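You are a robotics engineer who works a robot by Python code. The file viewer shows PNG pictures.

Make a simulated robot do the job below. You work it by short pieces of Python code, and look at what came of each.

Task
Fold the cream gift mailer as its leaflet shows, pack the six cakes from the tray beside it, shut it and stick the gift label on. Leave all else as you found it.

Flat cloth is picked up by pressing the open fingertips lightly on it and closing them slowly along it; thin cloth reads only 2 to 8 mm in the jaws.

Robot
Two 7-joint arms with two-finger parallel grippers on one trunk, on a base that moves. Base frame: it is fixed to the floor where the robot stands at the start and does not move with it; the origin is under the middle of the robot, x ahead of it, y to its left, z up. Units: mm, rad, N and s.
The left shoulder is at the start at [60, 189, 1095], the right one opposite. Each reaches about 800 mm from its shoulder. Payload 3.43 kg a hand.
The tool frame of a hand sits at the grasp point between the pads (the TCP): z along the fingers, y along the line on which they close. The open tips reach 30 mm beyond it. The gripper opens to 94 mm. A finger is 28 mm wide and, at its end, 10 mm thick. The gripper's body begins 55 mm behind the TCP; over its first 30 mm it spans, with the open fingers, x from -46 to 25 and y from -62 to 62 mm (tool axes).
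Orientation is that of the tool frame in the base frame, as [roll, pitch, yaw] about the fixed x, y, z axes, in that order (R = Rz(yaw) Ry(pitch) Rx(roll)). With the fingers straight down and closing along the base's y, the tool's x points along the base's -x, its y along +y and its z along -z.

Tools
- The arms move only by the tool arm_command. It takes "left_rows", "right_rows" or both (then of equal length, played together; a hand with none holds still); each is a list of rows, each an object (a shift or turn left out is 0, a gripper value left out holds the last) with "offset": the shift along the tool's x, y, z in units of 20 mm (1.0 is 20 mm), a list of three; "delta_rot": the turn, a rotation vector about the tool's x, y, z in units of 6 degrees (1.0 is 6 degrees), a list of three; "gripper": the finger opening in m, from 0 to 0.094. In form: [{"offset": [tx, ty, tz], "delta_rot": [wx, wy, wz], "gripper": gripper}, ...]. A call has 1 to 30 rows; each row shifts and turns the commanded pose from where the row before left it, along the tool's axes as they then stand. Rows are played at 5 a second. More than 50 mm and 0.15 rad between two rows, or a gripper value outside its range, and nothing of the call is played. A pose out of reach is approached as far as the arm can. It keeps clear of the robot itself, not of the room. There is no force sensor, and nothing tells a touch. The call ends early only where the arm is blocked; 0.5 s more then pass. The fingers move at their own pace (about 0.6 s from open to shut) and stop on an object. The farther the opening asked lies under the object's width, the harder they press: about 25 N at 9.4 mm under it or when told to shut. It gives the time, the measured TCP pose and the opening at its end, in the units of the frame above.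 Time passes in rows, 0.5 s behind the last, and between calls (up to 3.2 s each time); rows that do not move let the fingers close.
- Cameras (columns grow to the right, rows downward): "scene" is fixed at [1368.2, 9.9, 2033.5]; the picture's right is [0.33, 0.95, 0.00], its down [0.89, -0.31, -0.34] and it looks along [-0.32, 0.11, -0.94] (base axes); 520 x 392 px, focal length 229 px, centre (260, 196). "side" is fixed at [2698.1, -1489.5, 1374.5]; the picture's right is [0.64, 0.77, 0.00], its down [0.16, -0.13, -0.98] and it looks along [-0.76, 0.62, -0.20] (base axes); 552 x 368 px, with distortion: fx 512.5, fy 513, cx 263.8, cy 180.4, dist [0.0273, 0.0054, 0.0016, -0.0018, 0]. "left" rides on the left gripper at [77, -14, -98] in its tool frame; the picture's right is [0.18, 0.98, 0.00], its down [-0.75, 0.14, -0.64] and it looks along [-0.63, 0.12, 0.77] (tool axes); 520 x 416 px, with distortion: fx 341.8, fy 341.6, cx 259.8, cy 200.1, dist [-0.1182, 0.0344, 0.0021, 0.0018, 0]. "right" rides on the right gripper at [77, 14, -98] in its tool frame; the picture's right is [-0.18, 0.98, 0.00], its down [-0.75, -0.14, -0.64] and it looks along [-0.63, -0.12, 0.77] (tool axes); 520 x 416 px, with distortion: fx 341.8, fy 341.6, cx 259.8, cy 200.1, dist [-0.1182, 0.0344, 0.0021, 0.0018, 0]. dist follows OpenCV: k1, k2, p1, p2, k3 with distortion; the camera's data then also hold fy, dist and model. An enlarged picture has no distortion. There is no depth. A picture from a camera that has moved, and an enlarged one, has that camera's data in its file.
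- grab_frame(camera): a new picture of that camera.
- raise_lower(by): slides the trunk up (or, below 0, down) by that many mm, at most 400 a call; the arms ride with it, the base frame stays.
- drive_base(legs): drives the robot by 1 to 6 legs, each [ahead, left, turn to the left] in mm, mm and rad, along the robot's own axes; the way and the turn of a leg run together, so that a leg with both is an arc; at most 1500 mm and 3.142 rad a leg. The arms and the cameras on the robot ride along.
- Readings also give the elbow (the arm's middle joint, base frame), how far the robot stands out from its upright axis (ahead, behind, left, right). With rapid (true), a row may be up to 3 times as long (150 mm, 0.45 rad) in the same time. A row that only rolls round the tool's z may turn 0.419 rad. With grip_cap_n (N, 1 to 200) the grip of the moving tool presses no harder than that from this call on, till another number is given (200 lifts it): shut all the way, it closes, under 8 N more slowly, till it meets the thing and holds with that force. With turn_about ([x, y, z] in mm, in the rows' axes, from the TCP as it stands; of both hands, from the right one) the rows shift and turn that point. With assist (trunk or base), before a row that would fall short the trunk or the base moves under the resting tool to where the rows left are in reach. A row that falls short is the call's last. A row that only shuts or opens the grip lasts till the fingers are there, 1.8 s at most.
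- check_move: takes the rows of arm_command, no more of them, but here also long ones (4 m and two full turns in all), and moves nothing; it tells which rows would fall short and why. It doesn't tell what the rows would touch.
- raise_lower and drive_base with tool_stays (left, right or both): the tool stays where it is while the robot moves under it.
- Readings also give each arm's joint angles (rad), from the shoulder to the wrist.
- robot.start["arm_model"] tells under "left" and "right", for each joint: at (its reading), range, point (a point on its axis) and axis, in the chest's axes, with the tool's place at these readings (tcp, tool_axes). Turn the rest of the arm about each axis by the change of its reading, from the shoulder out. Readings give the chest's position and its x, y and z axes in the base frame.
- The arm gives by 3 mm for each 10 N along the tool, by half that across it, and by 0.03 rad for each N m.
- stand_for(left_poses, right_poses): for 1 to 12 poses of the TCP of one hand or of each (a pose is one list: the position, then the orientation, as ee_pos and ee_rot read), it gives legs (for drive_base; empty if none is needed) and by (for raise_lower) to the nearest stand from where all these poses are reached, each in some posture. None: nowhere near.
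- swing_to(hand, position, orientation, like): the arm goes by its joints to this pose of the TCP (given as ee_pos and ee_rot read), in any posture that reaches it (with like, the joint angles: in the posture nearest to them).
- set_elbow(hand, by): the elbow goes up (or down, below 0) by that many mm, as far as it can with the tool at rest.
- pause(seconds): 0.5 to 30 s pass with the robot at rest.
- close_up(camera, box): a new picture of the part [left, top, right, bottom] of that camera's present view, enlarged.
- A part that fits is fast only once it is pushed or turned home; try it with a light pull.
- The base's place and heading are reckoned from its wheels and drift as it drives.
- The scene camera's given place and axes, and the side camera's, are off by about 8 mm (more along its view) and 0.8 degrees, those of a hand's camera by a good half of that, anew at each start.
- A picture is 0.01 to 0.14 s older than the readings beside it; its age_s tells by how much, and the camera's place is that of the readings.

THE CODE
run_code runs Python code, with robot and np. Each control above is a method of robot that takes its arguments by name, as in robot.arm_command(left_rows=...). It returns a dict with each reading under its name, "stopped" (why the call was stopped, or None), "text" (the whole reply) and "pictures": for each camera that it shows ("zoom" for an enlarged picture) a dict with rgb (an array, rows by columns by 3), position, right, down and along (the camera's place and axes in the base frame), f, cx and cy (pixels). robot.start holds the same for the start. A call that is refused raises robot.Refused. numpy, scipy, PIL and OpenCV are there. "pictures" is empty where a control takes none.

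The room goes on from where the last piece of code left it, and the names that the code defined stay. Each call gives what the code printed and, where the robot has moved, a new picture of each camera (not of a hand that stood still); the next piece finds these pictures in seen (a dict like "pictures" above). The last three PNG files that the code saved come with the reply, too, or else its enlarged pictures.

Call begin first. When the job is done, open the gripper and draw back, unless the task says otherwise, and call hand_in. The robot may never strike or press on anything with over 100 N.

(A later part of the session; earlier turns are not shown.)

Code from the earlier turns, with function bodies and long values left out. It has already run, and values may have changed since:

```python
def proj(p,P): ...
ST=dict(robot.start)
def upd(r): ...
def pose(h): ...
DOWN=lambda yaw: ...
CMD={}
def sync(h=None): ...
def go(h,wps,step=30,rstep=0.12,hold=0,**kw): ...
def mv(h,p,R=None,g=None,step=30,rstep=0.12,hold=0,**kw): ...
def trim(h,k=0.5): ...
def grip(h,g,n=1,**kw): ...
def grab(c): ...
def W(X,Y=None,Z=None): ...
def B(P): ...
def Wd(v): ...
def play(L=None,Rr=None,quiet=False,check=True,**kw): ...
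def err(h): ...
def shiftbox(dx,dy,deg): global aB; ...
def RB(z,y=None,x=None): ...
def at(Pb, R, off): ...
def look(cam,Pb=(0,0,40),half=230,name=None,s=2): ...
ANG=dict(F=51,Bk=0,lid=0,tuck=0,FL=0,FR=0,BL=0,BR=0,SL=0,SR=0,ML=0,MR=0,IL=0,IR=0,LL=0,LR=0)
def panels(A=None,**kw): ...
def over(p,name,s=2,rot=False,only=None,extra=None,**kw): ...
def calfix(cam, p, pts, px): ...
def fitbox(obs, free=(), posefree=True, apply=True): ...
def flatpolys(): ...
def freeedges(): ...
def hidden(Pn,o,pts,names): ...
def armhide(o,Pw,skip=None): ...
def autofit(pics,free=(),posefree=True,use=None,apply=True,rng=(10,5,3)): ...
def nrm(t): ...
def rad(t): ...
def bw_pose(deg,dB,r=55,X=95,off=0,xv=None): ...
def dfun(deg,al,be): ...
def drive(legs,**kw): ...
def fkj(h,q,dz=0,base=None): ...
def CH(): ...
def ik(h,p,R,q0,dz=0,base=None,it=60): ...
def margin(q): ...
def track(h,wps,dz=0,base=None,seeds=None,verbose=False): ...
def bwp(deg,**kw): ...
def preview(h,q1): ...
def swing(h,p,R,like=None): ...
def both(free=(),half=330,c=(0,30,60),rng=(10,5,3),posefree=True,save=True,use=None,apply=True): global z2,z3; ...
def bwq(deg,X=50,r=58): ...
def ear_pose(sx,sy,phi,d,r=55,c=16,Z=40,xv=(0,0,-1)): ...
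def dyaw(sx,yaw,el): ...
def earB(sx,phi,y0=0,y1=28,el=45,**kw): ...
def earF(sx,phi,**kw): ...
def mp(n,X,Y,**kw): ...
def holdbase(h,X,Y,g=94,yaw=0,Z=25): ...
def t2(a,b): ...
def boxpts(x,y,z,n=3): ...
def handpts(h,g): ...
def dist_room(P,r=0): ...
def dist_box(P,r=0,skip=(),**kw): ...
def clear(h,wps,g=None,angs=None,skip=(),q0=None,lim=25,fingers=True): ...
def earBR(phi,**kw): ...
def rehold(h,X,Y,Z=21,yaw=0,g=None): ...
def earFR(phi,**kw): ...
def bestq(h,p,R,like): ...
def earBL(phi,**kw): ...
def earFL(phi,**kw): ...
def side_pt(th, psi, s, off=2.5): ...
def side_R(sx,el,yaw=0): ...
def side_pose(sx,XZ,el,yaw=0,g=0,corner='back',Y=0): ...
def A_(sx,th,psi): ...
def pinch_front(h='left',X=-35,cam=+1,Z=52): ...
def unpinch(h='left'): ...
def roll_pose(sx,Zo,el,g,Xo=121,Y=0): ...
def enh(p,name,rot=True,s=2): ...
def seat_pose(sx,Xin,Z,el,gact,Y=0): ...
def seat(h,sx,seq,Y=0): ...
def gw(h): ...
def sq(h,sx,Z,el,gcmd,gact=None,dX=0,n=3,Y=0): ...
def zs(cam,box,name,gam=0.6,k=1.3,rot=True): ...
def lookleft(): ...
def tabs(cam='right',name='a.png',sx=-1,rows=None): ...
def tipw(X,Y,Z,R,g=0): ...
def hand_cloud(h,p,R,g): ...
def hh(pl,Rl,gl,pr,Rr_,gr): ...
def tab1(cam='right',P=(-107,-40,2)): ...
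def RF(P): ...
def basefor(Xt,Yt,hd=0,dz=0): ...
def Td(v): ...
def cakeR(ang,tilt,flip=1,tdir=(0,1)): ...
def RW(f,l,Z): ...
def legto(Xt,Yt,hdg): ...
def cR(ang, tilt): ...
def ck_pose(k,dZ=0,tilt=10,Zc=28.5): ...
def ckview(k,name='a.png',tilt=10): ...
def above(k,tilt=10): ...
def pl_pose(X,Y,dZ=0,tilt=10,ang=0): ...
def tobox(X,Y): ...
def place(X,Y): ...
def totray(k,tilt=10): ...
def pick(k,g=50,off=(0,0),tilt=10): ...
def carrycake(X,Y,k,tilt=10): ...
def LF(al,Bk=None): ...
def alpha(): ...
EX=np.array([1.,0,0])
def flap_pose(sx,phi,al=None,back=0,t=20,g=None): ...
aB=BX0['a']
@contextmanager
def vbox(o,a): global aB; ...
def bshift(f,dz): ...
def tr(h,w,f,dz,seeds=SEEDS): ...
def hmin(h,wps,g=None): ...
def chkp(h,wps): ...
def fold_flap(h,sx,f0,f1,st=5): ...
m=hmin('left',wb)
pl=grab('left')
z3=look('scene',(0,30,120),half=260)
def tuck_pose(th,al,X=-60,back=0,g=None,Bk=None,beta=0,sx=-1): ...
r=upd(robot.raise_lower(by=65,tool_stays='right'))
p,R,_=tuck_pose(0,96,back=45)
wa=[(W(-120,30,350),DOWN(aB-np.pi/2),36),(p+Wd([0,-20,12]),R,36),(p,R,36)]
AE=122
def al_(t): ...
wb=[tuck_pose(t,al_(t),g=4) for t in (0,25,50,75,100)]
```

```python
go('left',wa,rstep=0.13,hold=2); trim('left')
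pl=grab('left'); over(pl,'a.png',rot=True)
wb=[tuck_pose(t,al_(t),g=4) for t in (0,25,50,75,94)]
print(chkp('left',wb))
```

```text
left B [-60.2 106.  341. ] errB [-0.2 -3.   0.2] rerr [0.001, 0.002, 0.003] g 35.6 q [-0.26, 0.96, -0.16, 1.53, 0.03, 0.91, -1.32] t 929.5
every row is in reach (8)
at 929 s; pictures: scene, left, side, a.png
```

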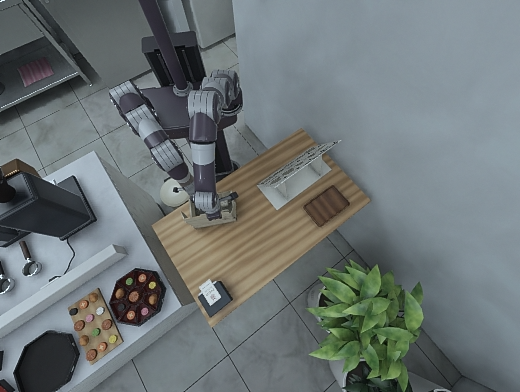

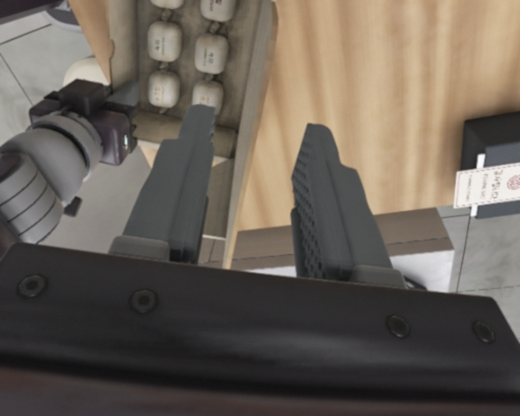

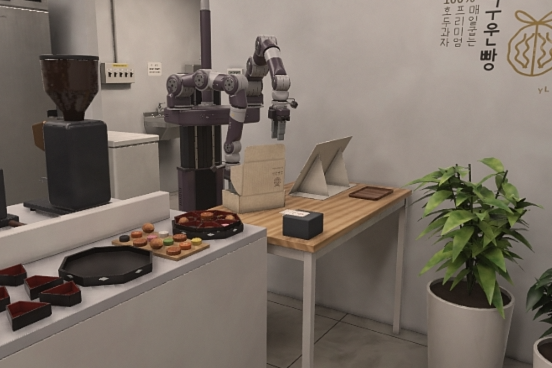

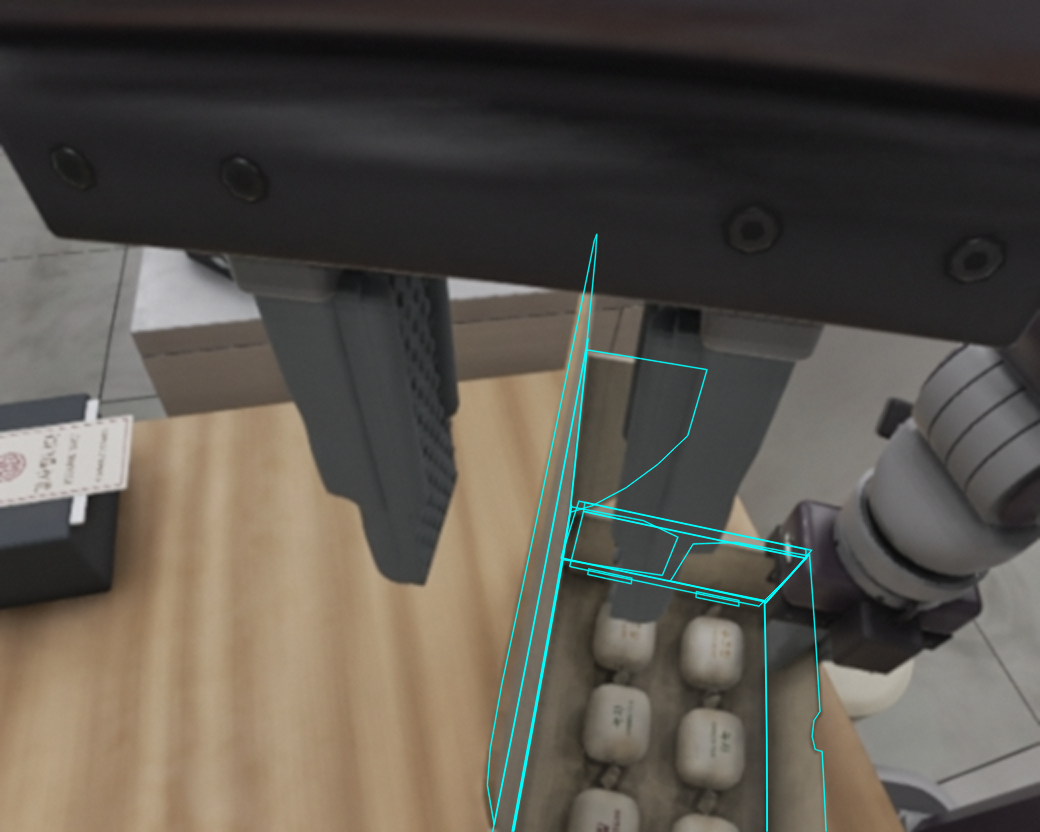

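```python
go('left',[tuck_pose(0,96,g=30)],step=12,hold=2,quiet=True); trim('left')
grip('left',0,n=3,grip_cap_n=40)
def fold_tuck(t0,t1,st=4):
    ts=np.linspace(t0,t1,int(np.ceil(abs(t1-t0)/st))+1)[1:]
    P=[tuck_pose(t,al_(t),g=0) for t in ts]; play(L=P+[P[-1]])
fold_tuck(0,50); err('right')
pl=grab('left'); over(pl,'a.png',rot=True,tuck=50,lid=180-ANG['Bk']-al_(50))
z2=look('side',(0,60,150),half=300); over(z2,'b.png',tuck=50,lid=180-ANG['Bk']-al_(50))
```

```text
left B [-59.4 104.8 297.5] errB [0.1 0.4 0.7] rerr [0.001, 0.001, -0.0] g 2.1 q [-0.26, 1.03, -0.12, 1.52, 0.04, 0.82, -1.33] t 931.8
left B [-60.3  71.4 279.1] errB [-0.3 -0.1  0.4] rerr [0.004, -0.005, -0.006] g 2.1 q [-0.4, -0.05, 1.53, 1.13, -1.88, 0.24, 0.65] t 934.8
right B [ 62.7 -76.1  61.4] errB [ 0.7 -0.1 -0.6] rerr [0.002, 0.001, -0.001] g 7.3 q [-0.44, 1.38, 0.06, 1.9, 0.0, -0.2, -1.13] t 934.8
at 935 s; pictures: scene, left, side, a.png, b.png
```

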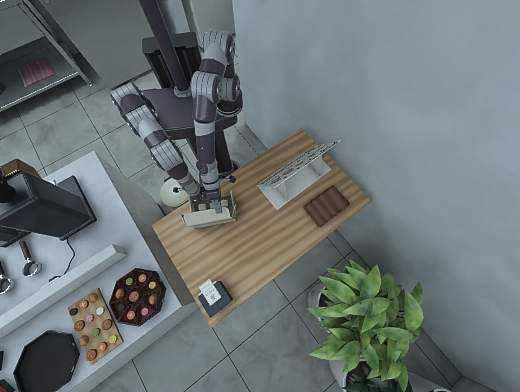

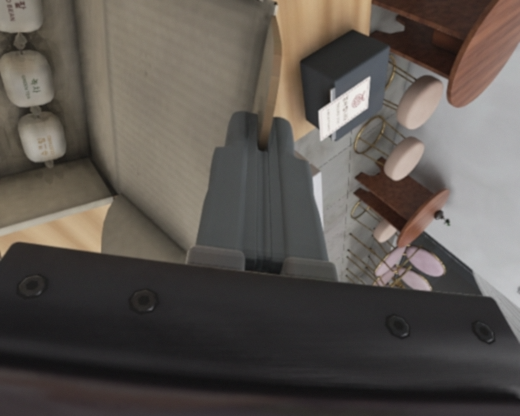

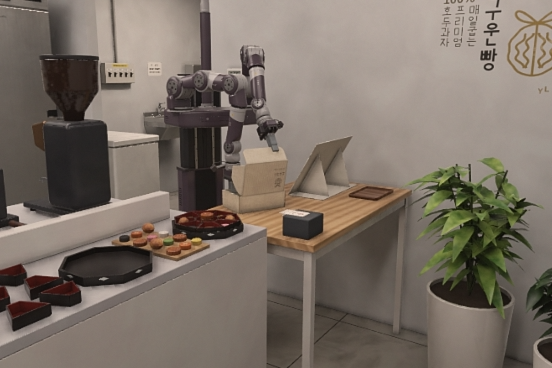

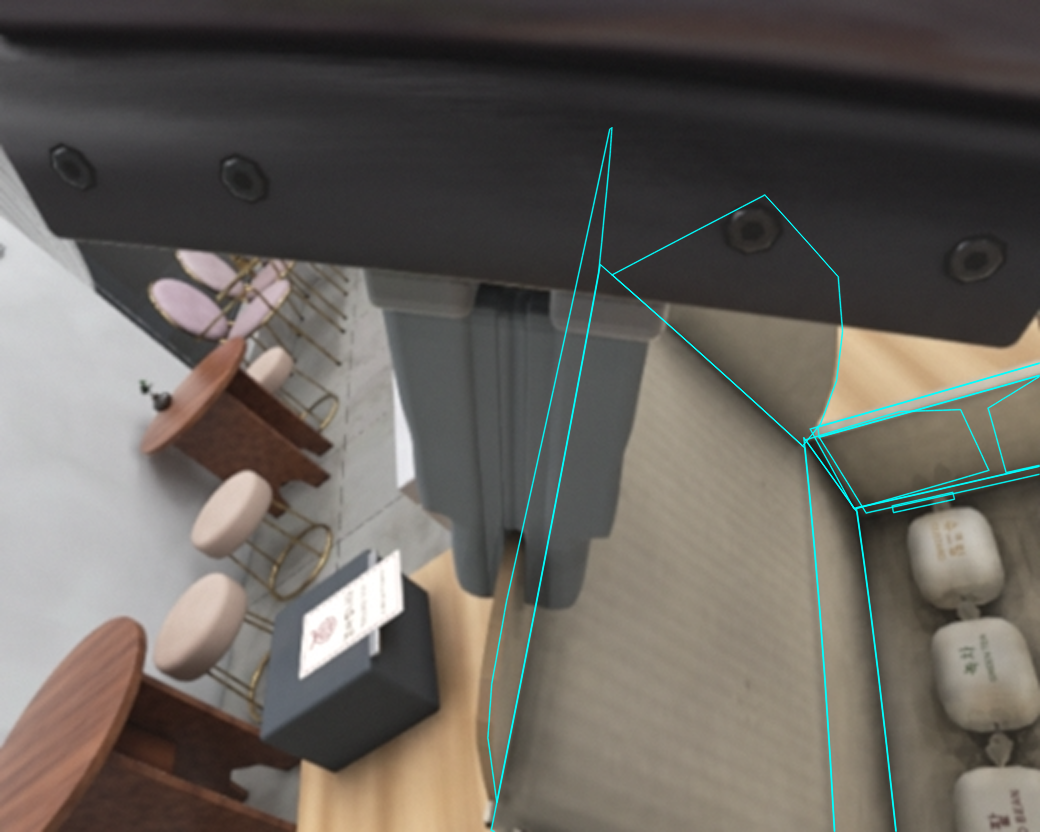

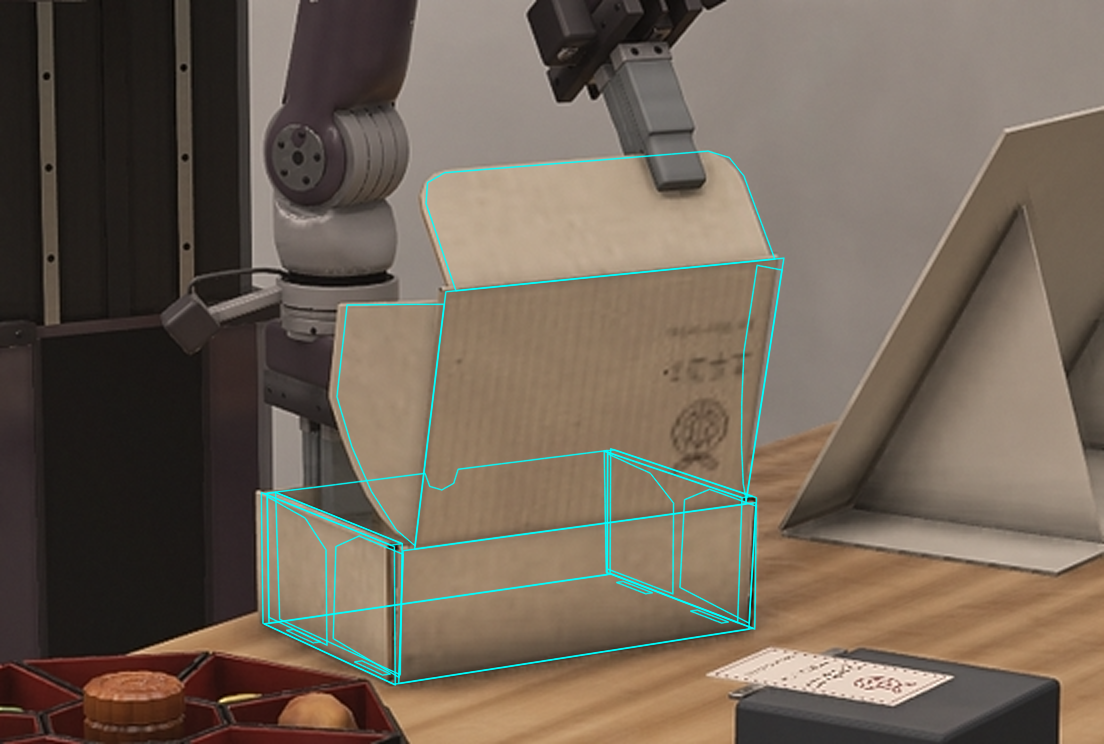

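```python
print(chkp('left',[tuck_pose(t,al_(t),g=0) for t in (60,70,80,88,94)]))
fold_tuck(50,94)
z2=look('side',(0,60,150),half=300); over(z2,'a.png',tuck=94,lid=180-ANG['Bk']-al_(94))
P=[tuck_pose(t,a,g=0) for t,a in zip(np.linspace(94,60,9)[1:],np.linspace(al_(94),98,9)[1:])]
play(L=P+[P[-1]])
grip('left',36,n=3,quiet=True)
go('left',[tuck_pose(60,98,back=50,g=36)],step=14,hold=2)
ANG['tuck']=58; ANG['lid']=-3
z2=look('side',(0,60,150),half=300); over(z2,'b.png')
pl=grab('left'); over(pl,'c.png',rot=True)
```

```text
every row is in reach (5)
left B [-59.8  89.6 235. ] errB [ 0.2  1.6 -0.9] rerr [0.007, -0.005, -0.006] g 2.0 q [-0.47, 0.35, 1.64, 0.94, -2.62, 0.94, 1.45] t 937.4
left B [-59.7  44.  267.3] errB [ 0.3  0.6 -0.1] rerr [0.004, -0.006, -0.002] g 2.0 q [-0.5, 0.13, 1.55, 1.27, -2.55, 0.75, 1.44] t 939.4
left B [-60.1   3.  297.3] errB [-0.1 -1.1 -0.9] rerr [0.002, -0.006, -0.003] g 35.9 q [-0.59, -0.05, 1.56, 1.49, -2.48, 0.79, 1.46] t 941.6
at 942 s; pictures: scene, left, side, a.png, b.png, c.png
```

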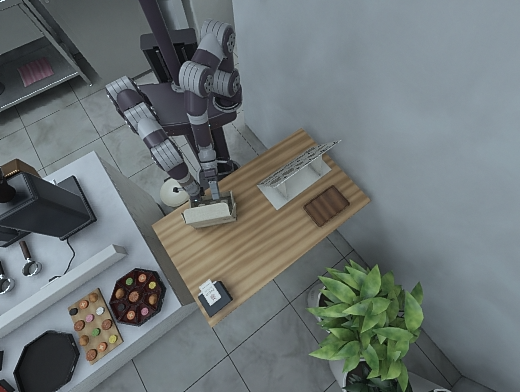

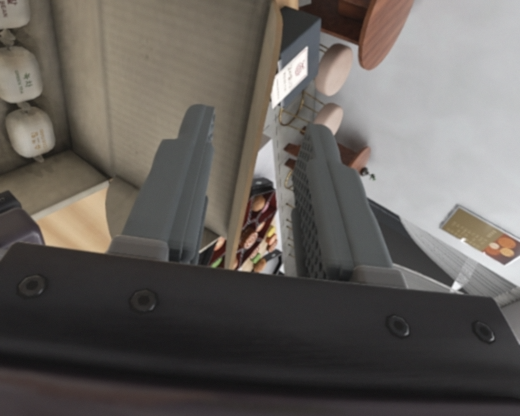

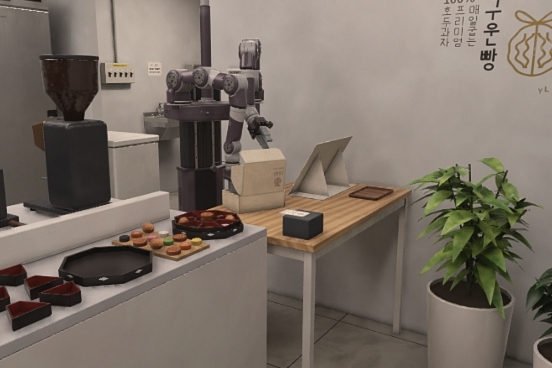

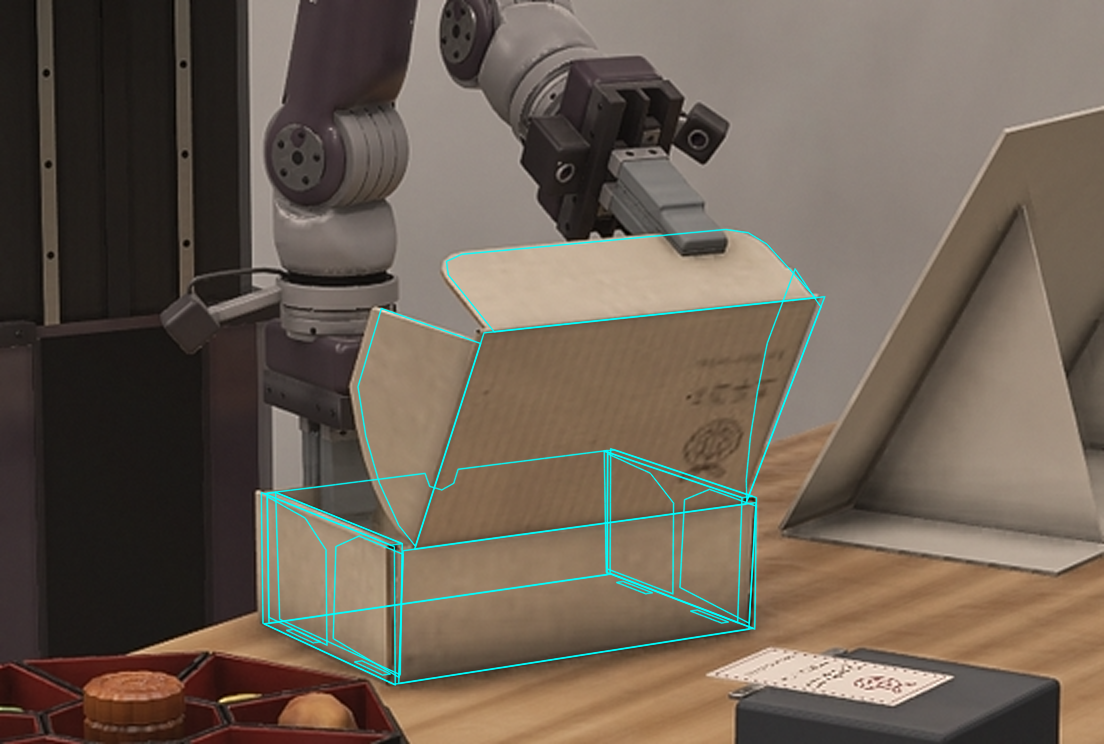

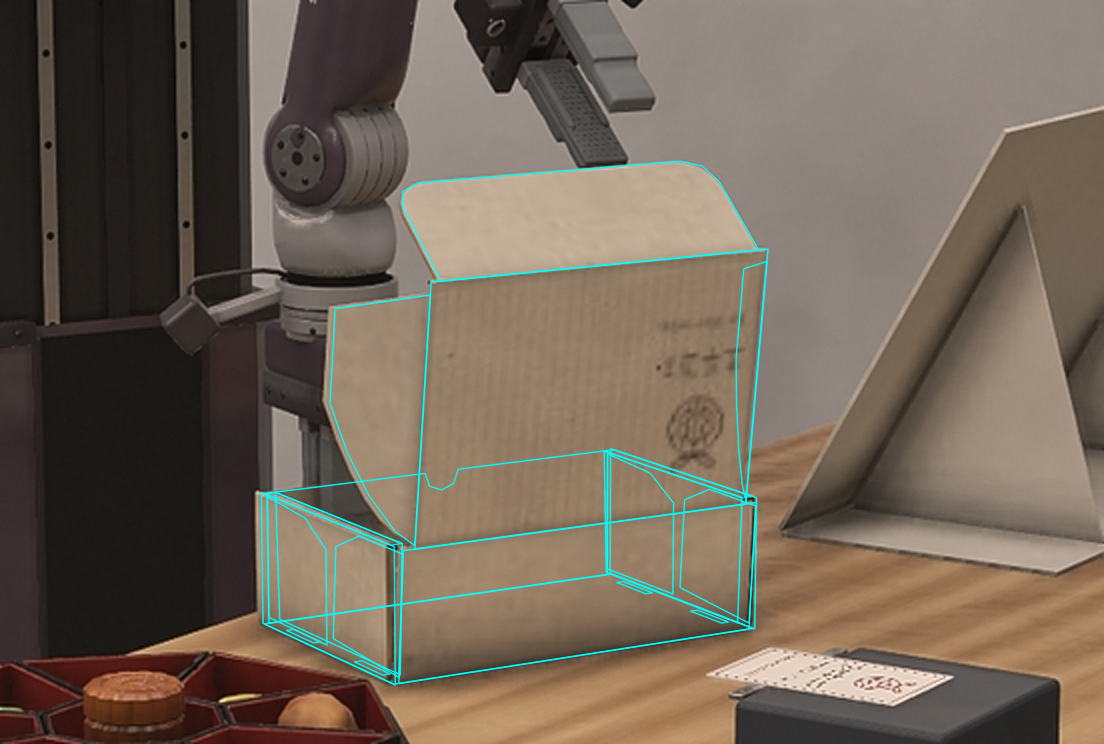

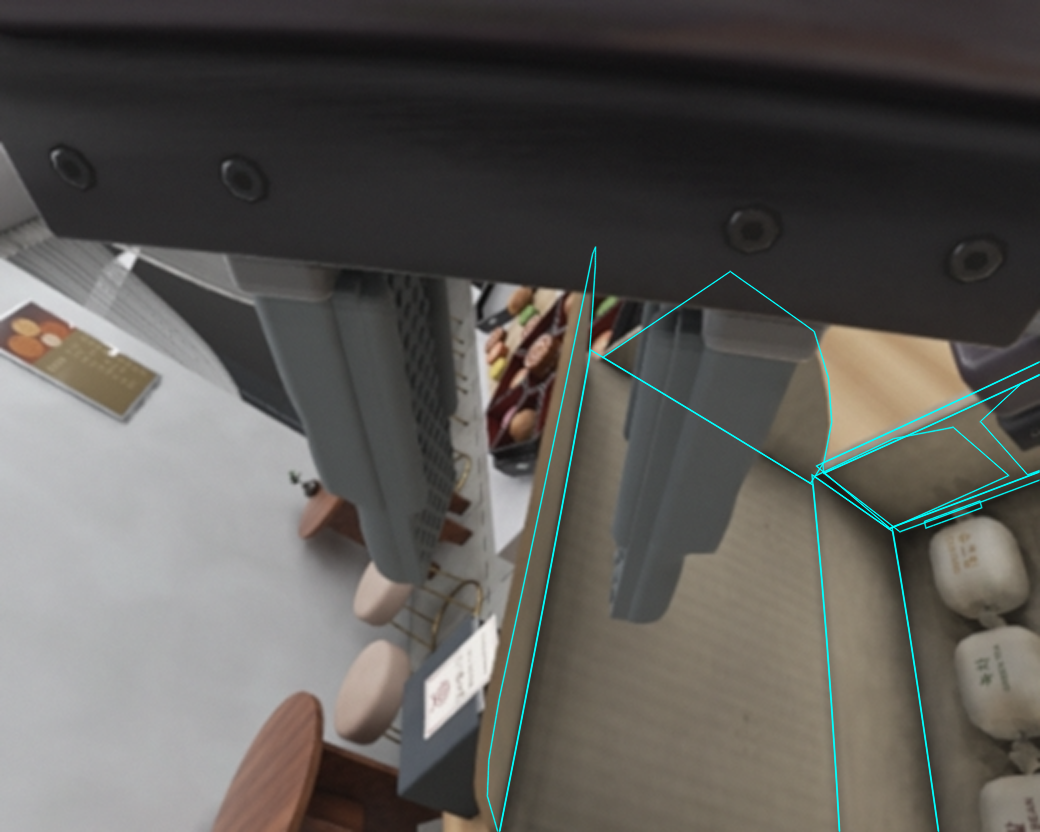

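```python
ANG['tuck']=56
def fing(g,s):
    zs=np.linspace(0,30,7); zu=np.linspace(-55,0,12)
    P=[[x,s*y,z] for z in zs for x in(-13.5,0,13.5) for y in (g/2,g/2+(9.5 if z<27 else 7))]
    P+=[[x,s*y,z] for z in zu for x,y in((-13.5,g/2),(13.5,g/2),(-7,g/2-2),(7,g/2-2),(-13.5,g/2+14),(13.5,g/2+14))]
    return np.array(P)
def BR_(R): return np.c_[Wd([1,0,0]),Wd([0,1,0]),[0,0,1]].T@R
from scipy.optimize import least_squares
def vgrip(al,phi,R,g=66,uA=100,dn=0,dx=0):
    H,u,w=LF(al); Rb=BR_(R); sB=np.sign(Rb[0,1]); FA=fing(g,-sB)@Rb.T; FB=fing(g,sB)@Rb.T
    f=np.radians(phi); d=EX*np.cos(f)+w*np.sin(f); n=EX*np.sin(f)-w*np.cos(f); tipA=Rb@[0,-sB*g/2,30]
    def res(p):
        A=p+FA-H; m=A@u<149; m[np.argmin(A@u)]=True
        Bq=p+FB-H-106*EX; m2=Bq@u<141-0.354*(Bq@d); m2[np.argmin(Bq@u)]=True
        return [(A@w)[m].max()+1.5+dn,(Bq@n)[m2].min()-1.5-dx,(p+tipA-H)@u-uA]
    s=least_squares(res,H+88*EX+17*w+(uA+30)*u,diff_step=1e-4); p=s.x
    Bq=p+FB-H-106*EX; i=np.argmin(np.where(Bq@u<141-0.354*(Bq@d),Bq@n,1e9))
    return (W(p),R,g),(round((Bq@d)[i]),round((Bq@u)[i]))
RV=RB((-0.27,0.05,-1),x=(-1,-1,0))
for al in (97,90,80,70,55,40,25):
    w_,c=vgrip(al,95,RV); print(al,B(w_[0]).round(1),c)
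def funnel(X,Z,Y=34,el=60,yaw=0): 
    R=side_R(-1,el,yaw); return tipw(X,Y,Z,R)
for dz in (0,-60,-120):
    print(dz,'V',tr('right',[vgrip(97,70,RV,dn=10,uA=170)[0]]+[vgrip(a,95,RV)[0] for a in (97,70,45,20)],0,dz))
    for yaw in (0,15,30): print('  F',yaw,tr('left',[funnel(-140,100,yaw=yaw),funnel(-111,75,yaw=yaw)],0,dz))
```

```text
97 [ 98.7  88.7 193.8] (34, 81)
90 [ 98.   70.4 196.9] (42, 87)
80 [ 97.7  50.2 197.3] (46, 97)
70 [ 97.6  32.1 194.3] (46, 107)
55 [ 97.8   6.5 183.6] (44, 121)
40 [ 89.6 -15.6 166. ] (34, 126)
25 [ 81.1 -32.  142.7] (26, 125)
0 V (np.float64(0.0), 0.53, [-0.1, 0.8, 0.3, 1.6, 0.7, 0.4, 0.3], [-0.2, 0.7, 1.1, 1.2, 1.6, 0.3, -0.7])
  F 0 (np.float64(0.0), 0.39, [0.2, 1.3, 0.3, 1.4, 1.1, 0.6, -1.3], [0.1, 1.3, 0.3, 1.3, 1.2, 0.6, -1.3])
  F 15 (np.float64(0.0), 0.43, [0.2, 1.1, 0.7, 1.3, 1.4, 0.5, -1.6], [0.1, 1.1, 0.7, 1.2, 1.5, 0.5, -1.6])
  F 30 (np.float64(0.0), 0.47, [0.2, 0.8, 1.1, 1.0, 1.7, 0.5, -1.7], [0.1, 0.9, 1.2, 0.9, 1.8, 0.5, -1.7])
-60 V (np.float64(0.0), 0.44, [-0.1, 0.7, 0.2, 1.7, 0.5, 0.5, 0.4], [-0.2, 0.6, 1.0, 1.5, 1.5, 0.3, -0.6])
  F 0 (np.float64(0.0), 0.38, [0.2, 1.1, 0.3, 1.6, 1.1, 0.6, -1.2], [0.1, 1.1, 0.3, 1.5, 1.2, 0.6, -1.3])
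  F 15 (np.float64(0.0), 0.43, [0.2, 0.9, 0.6, 1.5, 1.4, 0.5, -1.5], [0.1, 0.9, 0.7, 1.4, 1.5, 0.5, -1.5])
  F 30 (np.float64(0.0), 0.47, [0.2, 0.6, 1.1, 1.3, 1.6, 0.5, -1.7], [0.1, 0.7, 1.1, 1.1, 1.7, 0.5, -1.7])
-120 V (np.float64(0.0), 0.33, [-0.1, 0.6, 0.1, 1.7, 0.4, 0.6, 0.5], [-0.2, 0.5, 0.8, 1.7, 1.4, 0.3, -0.4])
  F 0 (np.float64(0.0), 0.35, [0.2, 0.9, 0.3, 1.7, 1.0, 0.6, -1.1], [0.1, 1.0, 0.3, 1.7, 1.1, 0.6, -1.2])
  F 15 (np.float64(0.0), 0.42, [0.2, 0.7, 0.6, 1.6, 1.3, 0.5, -1.4], [0.1, 0.8, 0.6, 1.6, 1.4, 0.5, -1.5])
  F 30 (np.float64(0.0), 0.47, [0.2, 0.5, 0.9, 1.5, 1.6, 0.5, -1.6], [0.1, 0.5, 1.0, 1.4, 1.7, 0.5, -1.6])
at 942 s; pictures: none, as the robot has not moved
```

```python
wa=[(W(-100,-30,340),RB((0.1,0.35,-1),x=(-1,-0.3,0)),0),(W(-190,-20,330),RB((0.3,0.1,-1),x=(-0.3,-1,0)),0)]
clear('left',wa,lim=60); print(hmin('left',wa),chkp('left',wa))
go('left',wa,rstep=0.12,hold=1)
wf=[funnel(-160,200,Y=10),funnel(-160,110),funnel(-135,86)]
clear('left',wf+[funnel(-111,80)],lim=50); print(hmin('left',wf),chkp('left',wf+[funnel(-111,75)]))
```

```text
left clear: {('finger', 'tuck'): (35, 0)}
71 every row is in reach (8)
left B [-189.6  -18.5  328.3] errB [ 0.4  1.5 -1.7] rerr [0.002, -0.002, -0.004] g 0.0 q [0.21, 0.22, 0.78, 1.8, -2.33, -0.43, 1.91] t 945.4
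left clear: {('finger', 'LL'): (-1, 3), ('body', 'leaflet'): (39, 1), ('arm', 'leaflet'): (22, 1), ('body', 'LL'): (0, 3), ('finger', 'Bk'): (32, 3), ('finger', 'lid'): (32, 3), ('finger', 'BL'): (3, 3), ('finger', 'SL'): (-1, 3), ('finger', 'IL'): (2, 3), ('finger', 'FL'): (28, 3), ('body', 'lid'): (31, 3), ('arm', 'LL'): (20, 3), ('body', 'tuck'): (44, 3)}
166 every row is in reach (6)
at 945 s; pictures: scene, left, side
```

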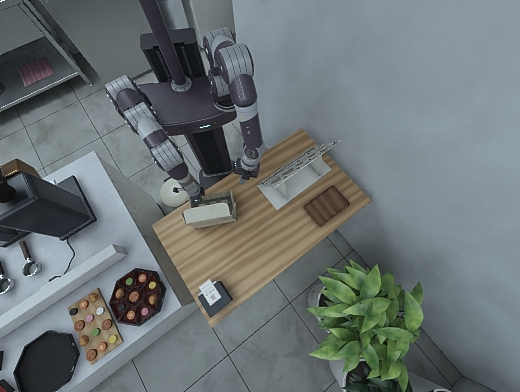

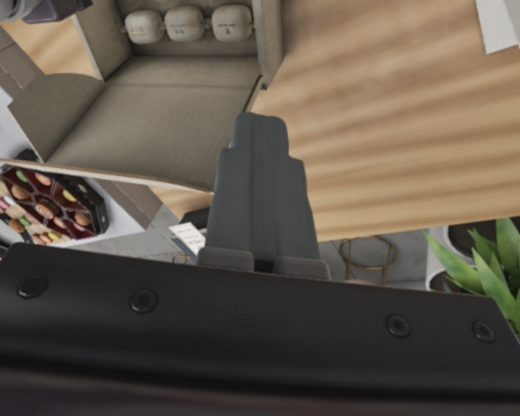

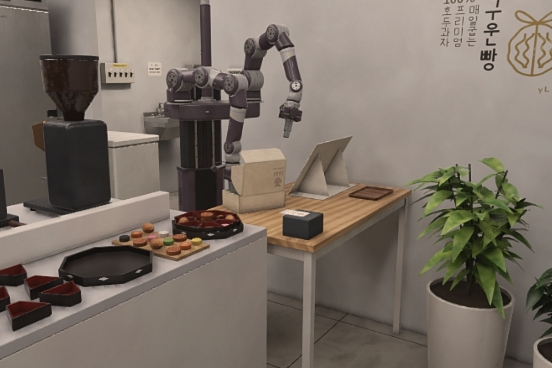

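```python
wf=[funnel(-150,200,Y=15),funnel(-148,110,Y=30),funnel(-140,88)]
clear('left',wf,lim=35)
go('left',wf,step=22,hold=1,quiet=True); trim('left')
go('left',[funnel(-112,86)],step=6,hold=2)
pl=grab('left'); over(pl,'a.png',rot=True,LL=88)
c=proj(pl,W(-110,40,80))[0]
z=zs('left',[max(0,c[0]-80),max(0,c[1]-64),min(520,c[0]+80),max(128,c[1]+64)],'b.png',gam=0.7)
pr=grab('right'); over(pr,'c.png',rot=True,LL=88)
```

```text
left clear: {('finger', 'LL'): (7, 1), ('body', 'LL'): (7, 2), ('arm', 'leaflet'): (25, 2), ('finger', 'BL'): (25, 2), ('finger', 'SL'): (21, 2), ('finger', 'IL'): (26, 2)}
left B [-127.5   34.8  112.7] errB [-0.5  0.8  0.7] rerr [0.0, -0.006, 0.002] g 0.0 q [0.12, 1.12, 0.7, 1.11, -2.01, -0.59, 1.96] t 950.1
at 950 s; pictures: scene, left, side, a.png, b.png, c.png
```

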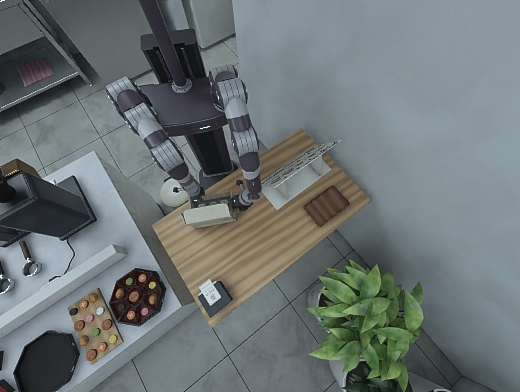

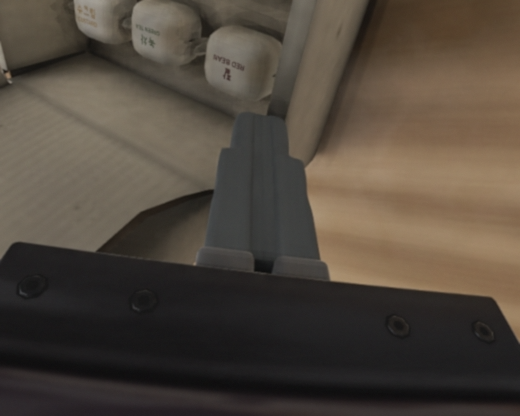

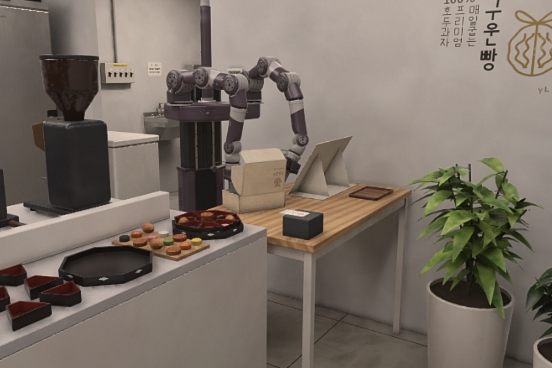

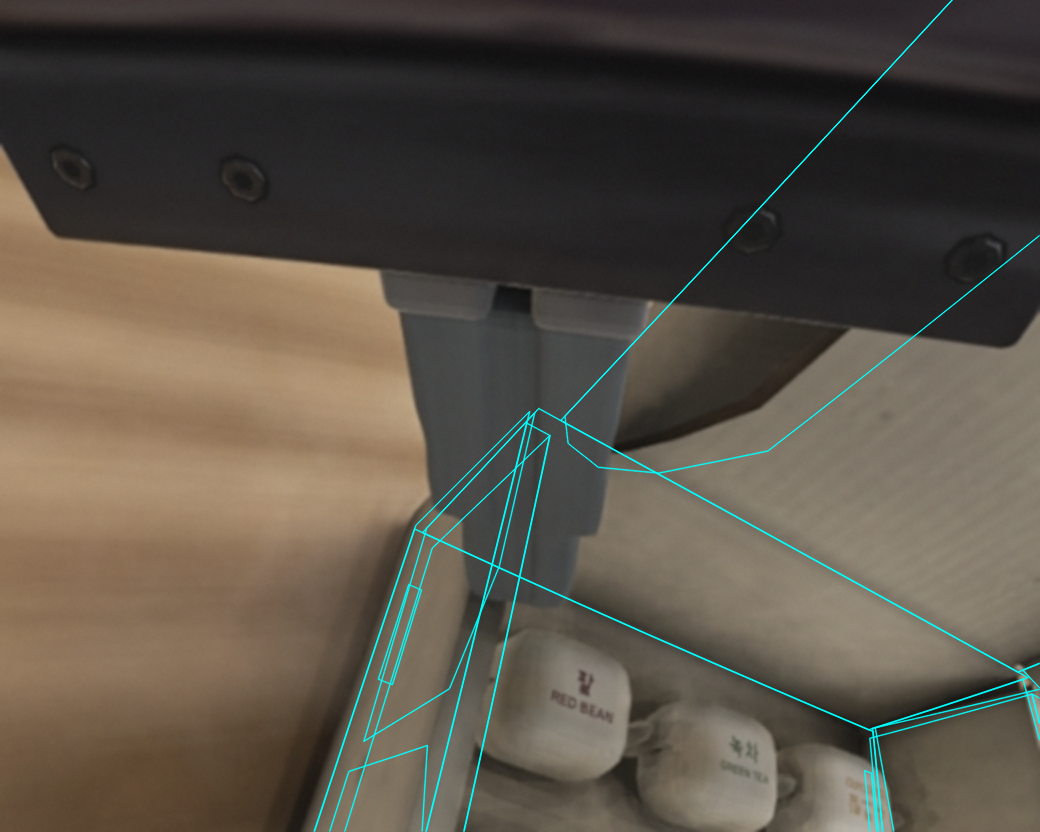

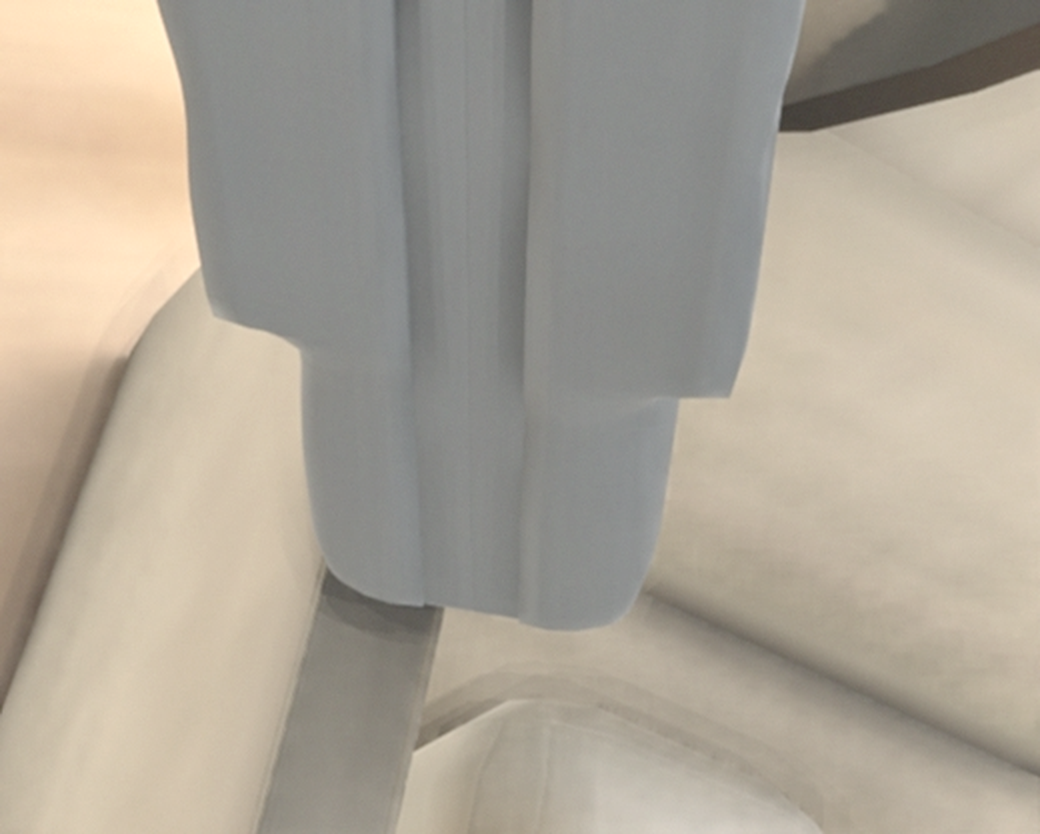

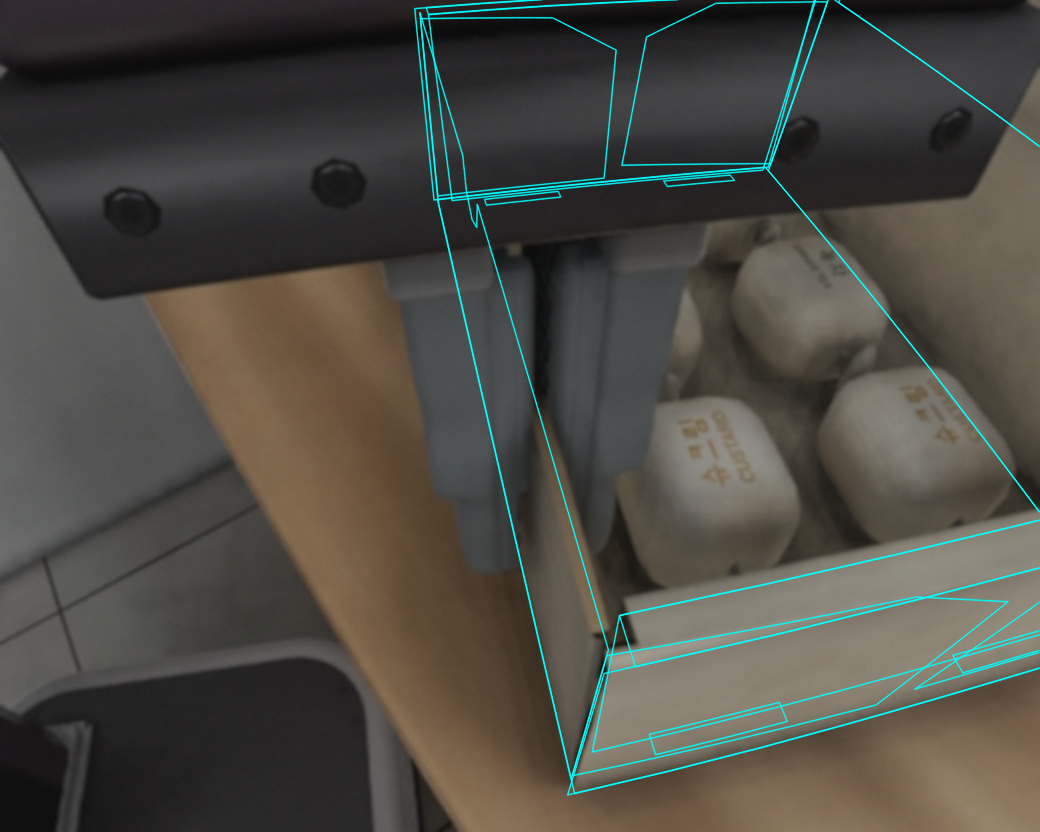

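```python
shiftbox(-2.5,0,0)
go('left',[funnel(-110.5,83)],step=4,hold=1,quiet=True)
go('left',[funnel(-110.5,76.5)],step=3,hold=2)
ANG['LL']=86
grip('right',18,n=2,quiet=True); p,R=CMD['right']; mv('right',p+[0,0,70],step=15,quiet=True)
w0=vgrip(97,72,RV,uA=88,dn=10,dx=6)[0]; print(B(w0[0]))
wr=[(W(120,-70,200),DOWN(aB+np.pi/2),40),(W(170,-20,300),DOWN(aB+0.3),66),(w0[0]+Wd([30,15,105]),RV,66),(w0[0]+Wd([20,8,70]),RV,66)]
clear('right',wr+[w0],lim=40); print(hmin('right',wr+[w0]),chkp('right',wr+[w0]))
```

```text
box moved -2.5 0 0 -> [ 949.2 -110.   800.5] -7.849521793292279
left B [-125.9   34.5  105.9] errB [-0.4  0.5  3.4] rerr [0.002, -0.008, 0.001] g 0.0 q [0.12, 1.16, 0.68, 1.09, -2.01, -0.59, 1.96] t 951.9
[115.2  98.8 180.5]
right clear: {('finger', 'tuck'): (9, 4), ('finger', 'lid'): (8, 4), ('finger', 'LR'): (5, 4), ('body', 'tuck'): (10, 4), ('cam', 'tuck'): (8, 4), ('body', 'lid'): (17, 4), ('body', 'LR'): (24, 4), ('arm', 'tuck'): (35, 4)}
159 every row is in reach (16)
at 954 s; pictures: scene, right, left, side
```

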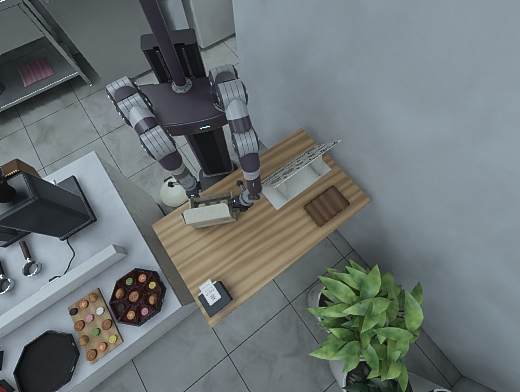

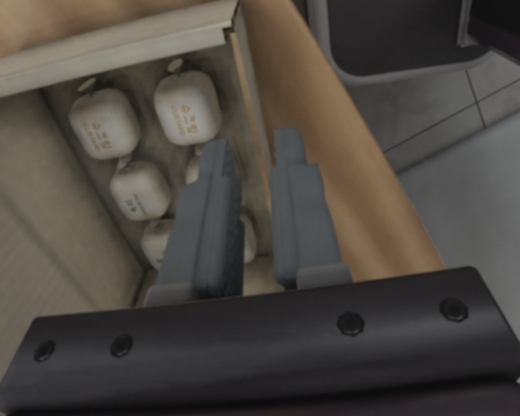

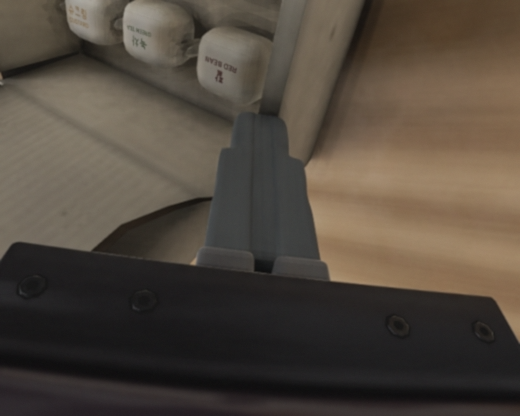

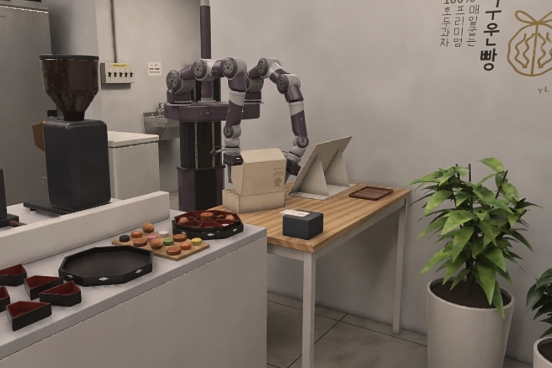

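```python
def vclear(R,uA,g=66,als=(97,88,78,68,58,45,30)):
    out=[]
    for al in als:
        (p,R,_),c=vgrip(al,95,R,g=g,uA=uA)
        if al<58: p=p+Wd([B(vgrip(58,95,R,g=g,uA=uA)[0][0])[0]+5-B(p)[0],0,0])
        F,Bd,C=handpts('right',g); kw=dict(lid=180-ANG['Bk']-al,LR=95)
        d=[dist_box(p+P@R.T,0,(),**kw) for P in (Bd,C,F)]
        out.append((al,round(min(d[0].values())),round(min(d[1].values())),round(d[2]['tuck']),c))
    return out
for tx,ty,uA in ((0.27,0.05,88),(0.27,0.05,105),(0.45,0.05,100),(0.45,0,105),(0.6,0,100)):
    R=RB((-tx,ty,-1),x=(-1,-1,0)); print(tx,ty,uA,vclear(R,uA)); 
    print('   ',tr('right',[vgrip(97,70,R,dn=10,uA=170)[0]]+[vgrip(a,95,R,uA=uA)[0] for a in (97,70,45)],0,0))
```

```text
0.27 0.05 88 [(97, -1, 8, 3, (32, 69)), (88, -1, 17, 0, (44, 77)), (78, 10, 31, 8, (46, 87)), (68, 17, 49, 17, (46, 97)), (58, 27, 65, 16, (45, 107)), (45, 38, 79, 22, (41, 118)), (30, 47, 89, 15, (31, 120))]
    (np.float64(0.0), 0.53, [-0.1, 0.8, 0.3, 1.6, 0.7, 0.4, 0.3], [-0.1, 0.8, 0.8, 1.4, 1.4, 0.3, -0.5])
0.27 0.05 105 [(97, 3, 25, 8, (34, 86)), (88, 11, 34, 10, (44, 94)), (78, 17, 47, 10, (46, 104)), (68, 29, 64, 12, (46, 114)), (58, 40, 79, 16, (45, 124)), (45, 50, 93, 15, (35, 127)), (30, 57, 102, 12, (28, 128))]
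    (np.float64(0.0), 0.53, [-0.1, 0.8, 0.3, 1.6, 0.7, 0.4, 0.3], [-0.2, 0.7, 0.9, 1.4, 1.4, 0.3, -0.5])
0.45 0.05 100 [(97, 9, 19, 3, (32, 75)), (88, 9, 28, 6, (43, 83)), (78, 18, 40, 12, (46, 93)), (68, 27, 56, 16, (48, 103)), (58, 33, 71, 19, (48, 113)), (45, 42, 85, 24, (40, 116)), (30, 50, 94, 19, (37, 127))]
    (np.float64(0.0), 0.43, [-0.0, 0.9, 0.3, 1.6, 0.9, 0.5, -0.1], [-0.0, 0.9, 0.7, 1.5, 1.6, 0.4, -0.8])
0.45 0 105 [(97, 9, 27, 8, (35, 82)), (88, 14, 35, 10, (44, 91)), (78, 24, 48, 10, (46, 100)), (68, 33, 64, 13, (47, 110)), (58, 39, 78, 17, (47, 120)), (45, 46, 91, 21, (40, 122)), (30, 54, 99, 17, (35, 123))]
    (np.float64(0.0), 0.38, [-0.0, 0.9, 0.2, 1.6, 0.8, 0.6, 0.0], [-0.0, 0.9, 0.6, 1.6, 1.5, 0.4, -0.7])
0.6 0 100 [(97, 12, 23, 2, (33, 72)), (88, 18, 31, 5, (42, 81)), (78, 23, 42, 12, (46, 90)), (68, 29, 56, 17, (48, 100)), (58, 33, 70, 20, (49, 110)), (45, 41, 84, 25, (47, 123)), (30, 49, 91, 23, (41, 124))]
    (np.float64(0.0), 0.29, [0.0, 1.0, 0.2, 1.6, 1.0, 0.7, -0.2], [0.0, 1.1, 0.4, 1.6, 1.5, 0.5, -0.8])
at 954 s; pictures: none, as the robot has not moved
```

```python
RV=RB((-0.45,0,-1),x=(-1,-1,0)); UA=105
w0=vgrip(97,68,RV,uA=UA,dn=9,dx=5)[0]; print(B(w0[0]))
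wr=[(W(120,-70,200),DOWN(aB+np.pi/2),40),(W(175,-20,300),DOWN(aB+0.3),66),(w0[0]+Wd([45,12,95]),RV,66),(w0[0]+Wd([25,6,50]),RV,66),w0]
clear('right',wr,lim=30); print(chkp('right',wr))
go('right',wr[:3],rstep=0.13,quiet=True); go('right',wr[3:],step=12,hold=2); trim('right')
pr=grab('right'); over(pr,'a.png',rot=True)
z2=look('side',(0,60,150),half=260); over(z2,'b.png')
z3=look('scene',(0,30,120),half=260); over(z3,'c.png')
```

```text
[122.   97.4 193.7]
right clear: {('finger', 'tuck'): (9, 4), ('finger', 'lid'): (9, 4), ('finger', 'LR'): (5, 4), ('body', 'tuck'): (26, 4)}
every row is in reach (15)
right B [121.7  97.9 191.2] errB [-0.2  0.5 -2.5] rerr [0.002, -0.001, 0.003] g 65.9 q [0.02, 1.28, -0.06, 1.56, 0.88, 0.56, -0.09] t 961.5
at 962 s; pictures: scene, right, side, a.png, b.png, c.png
```

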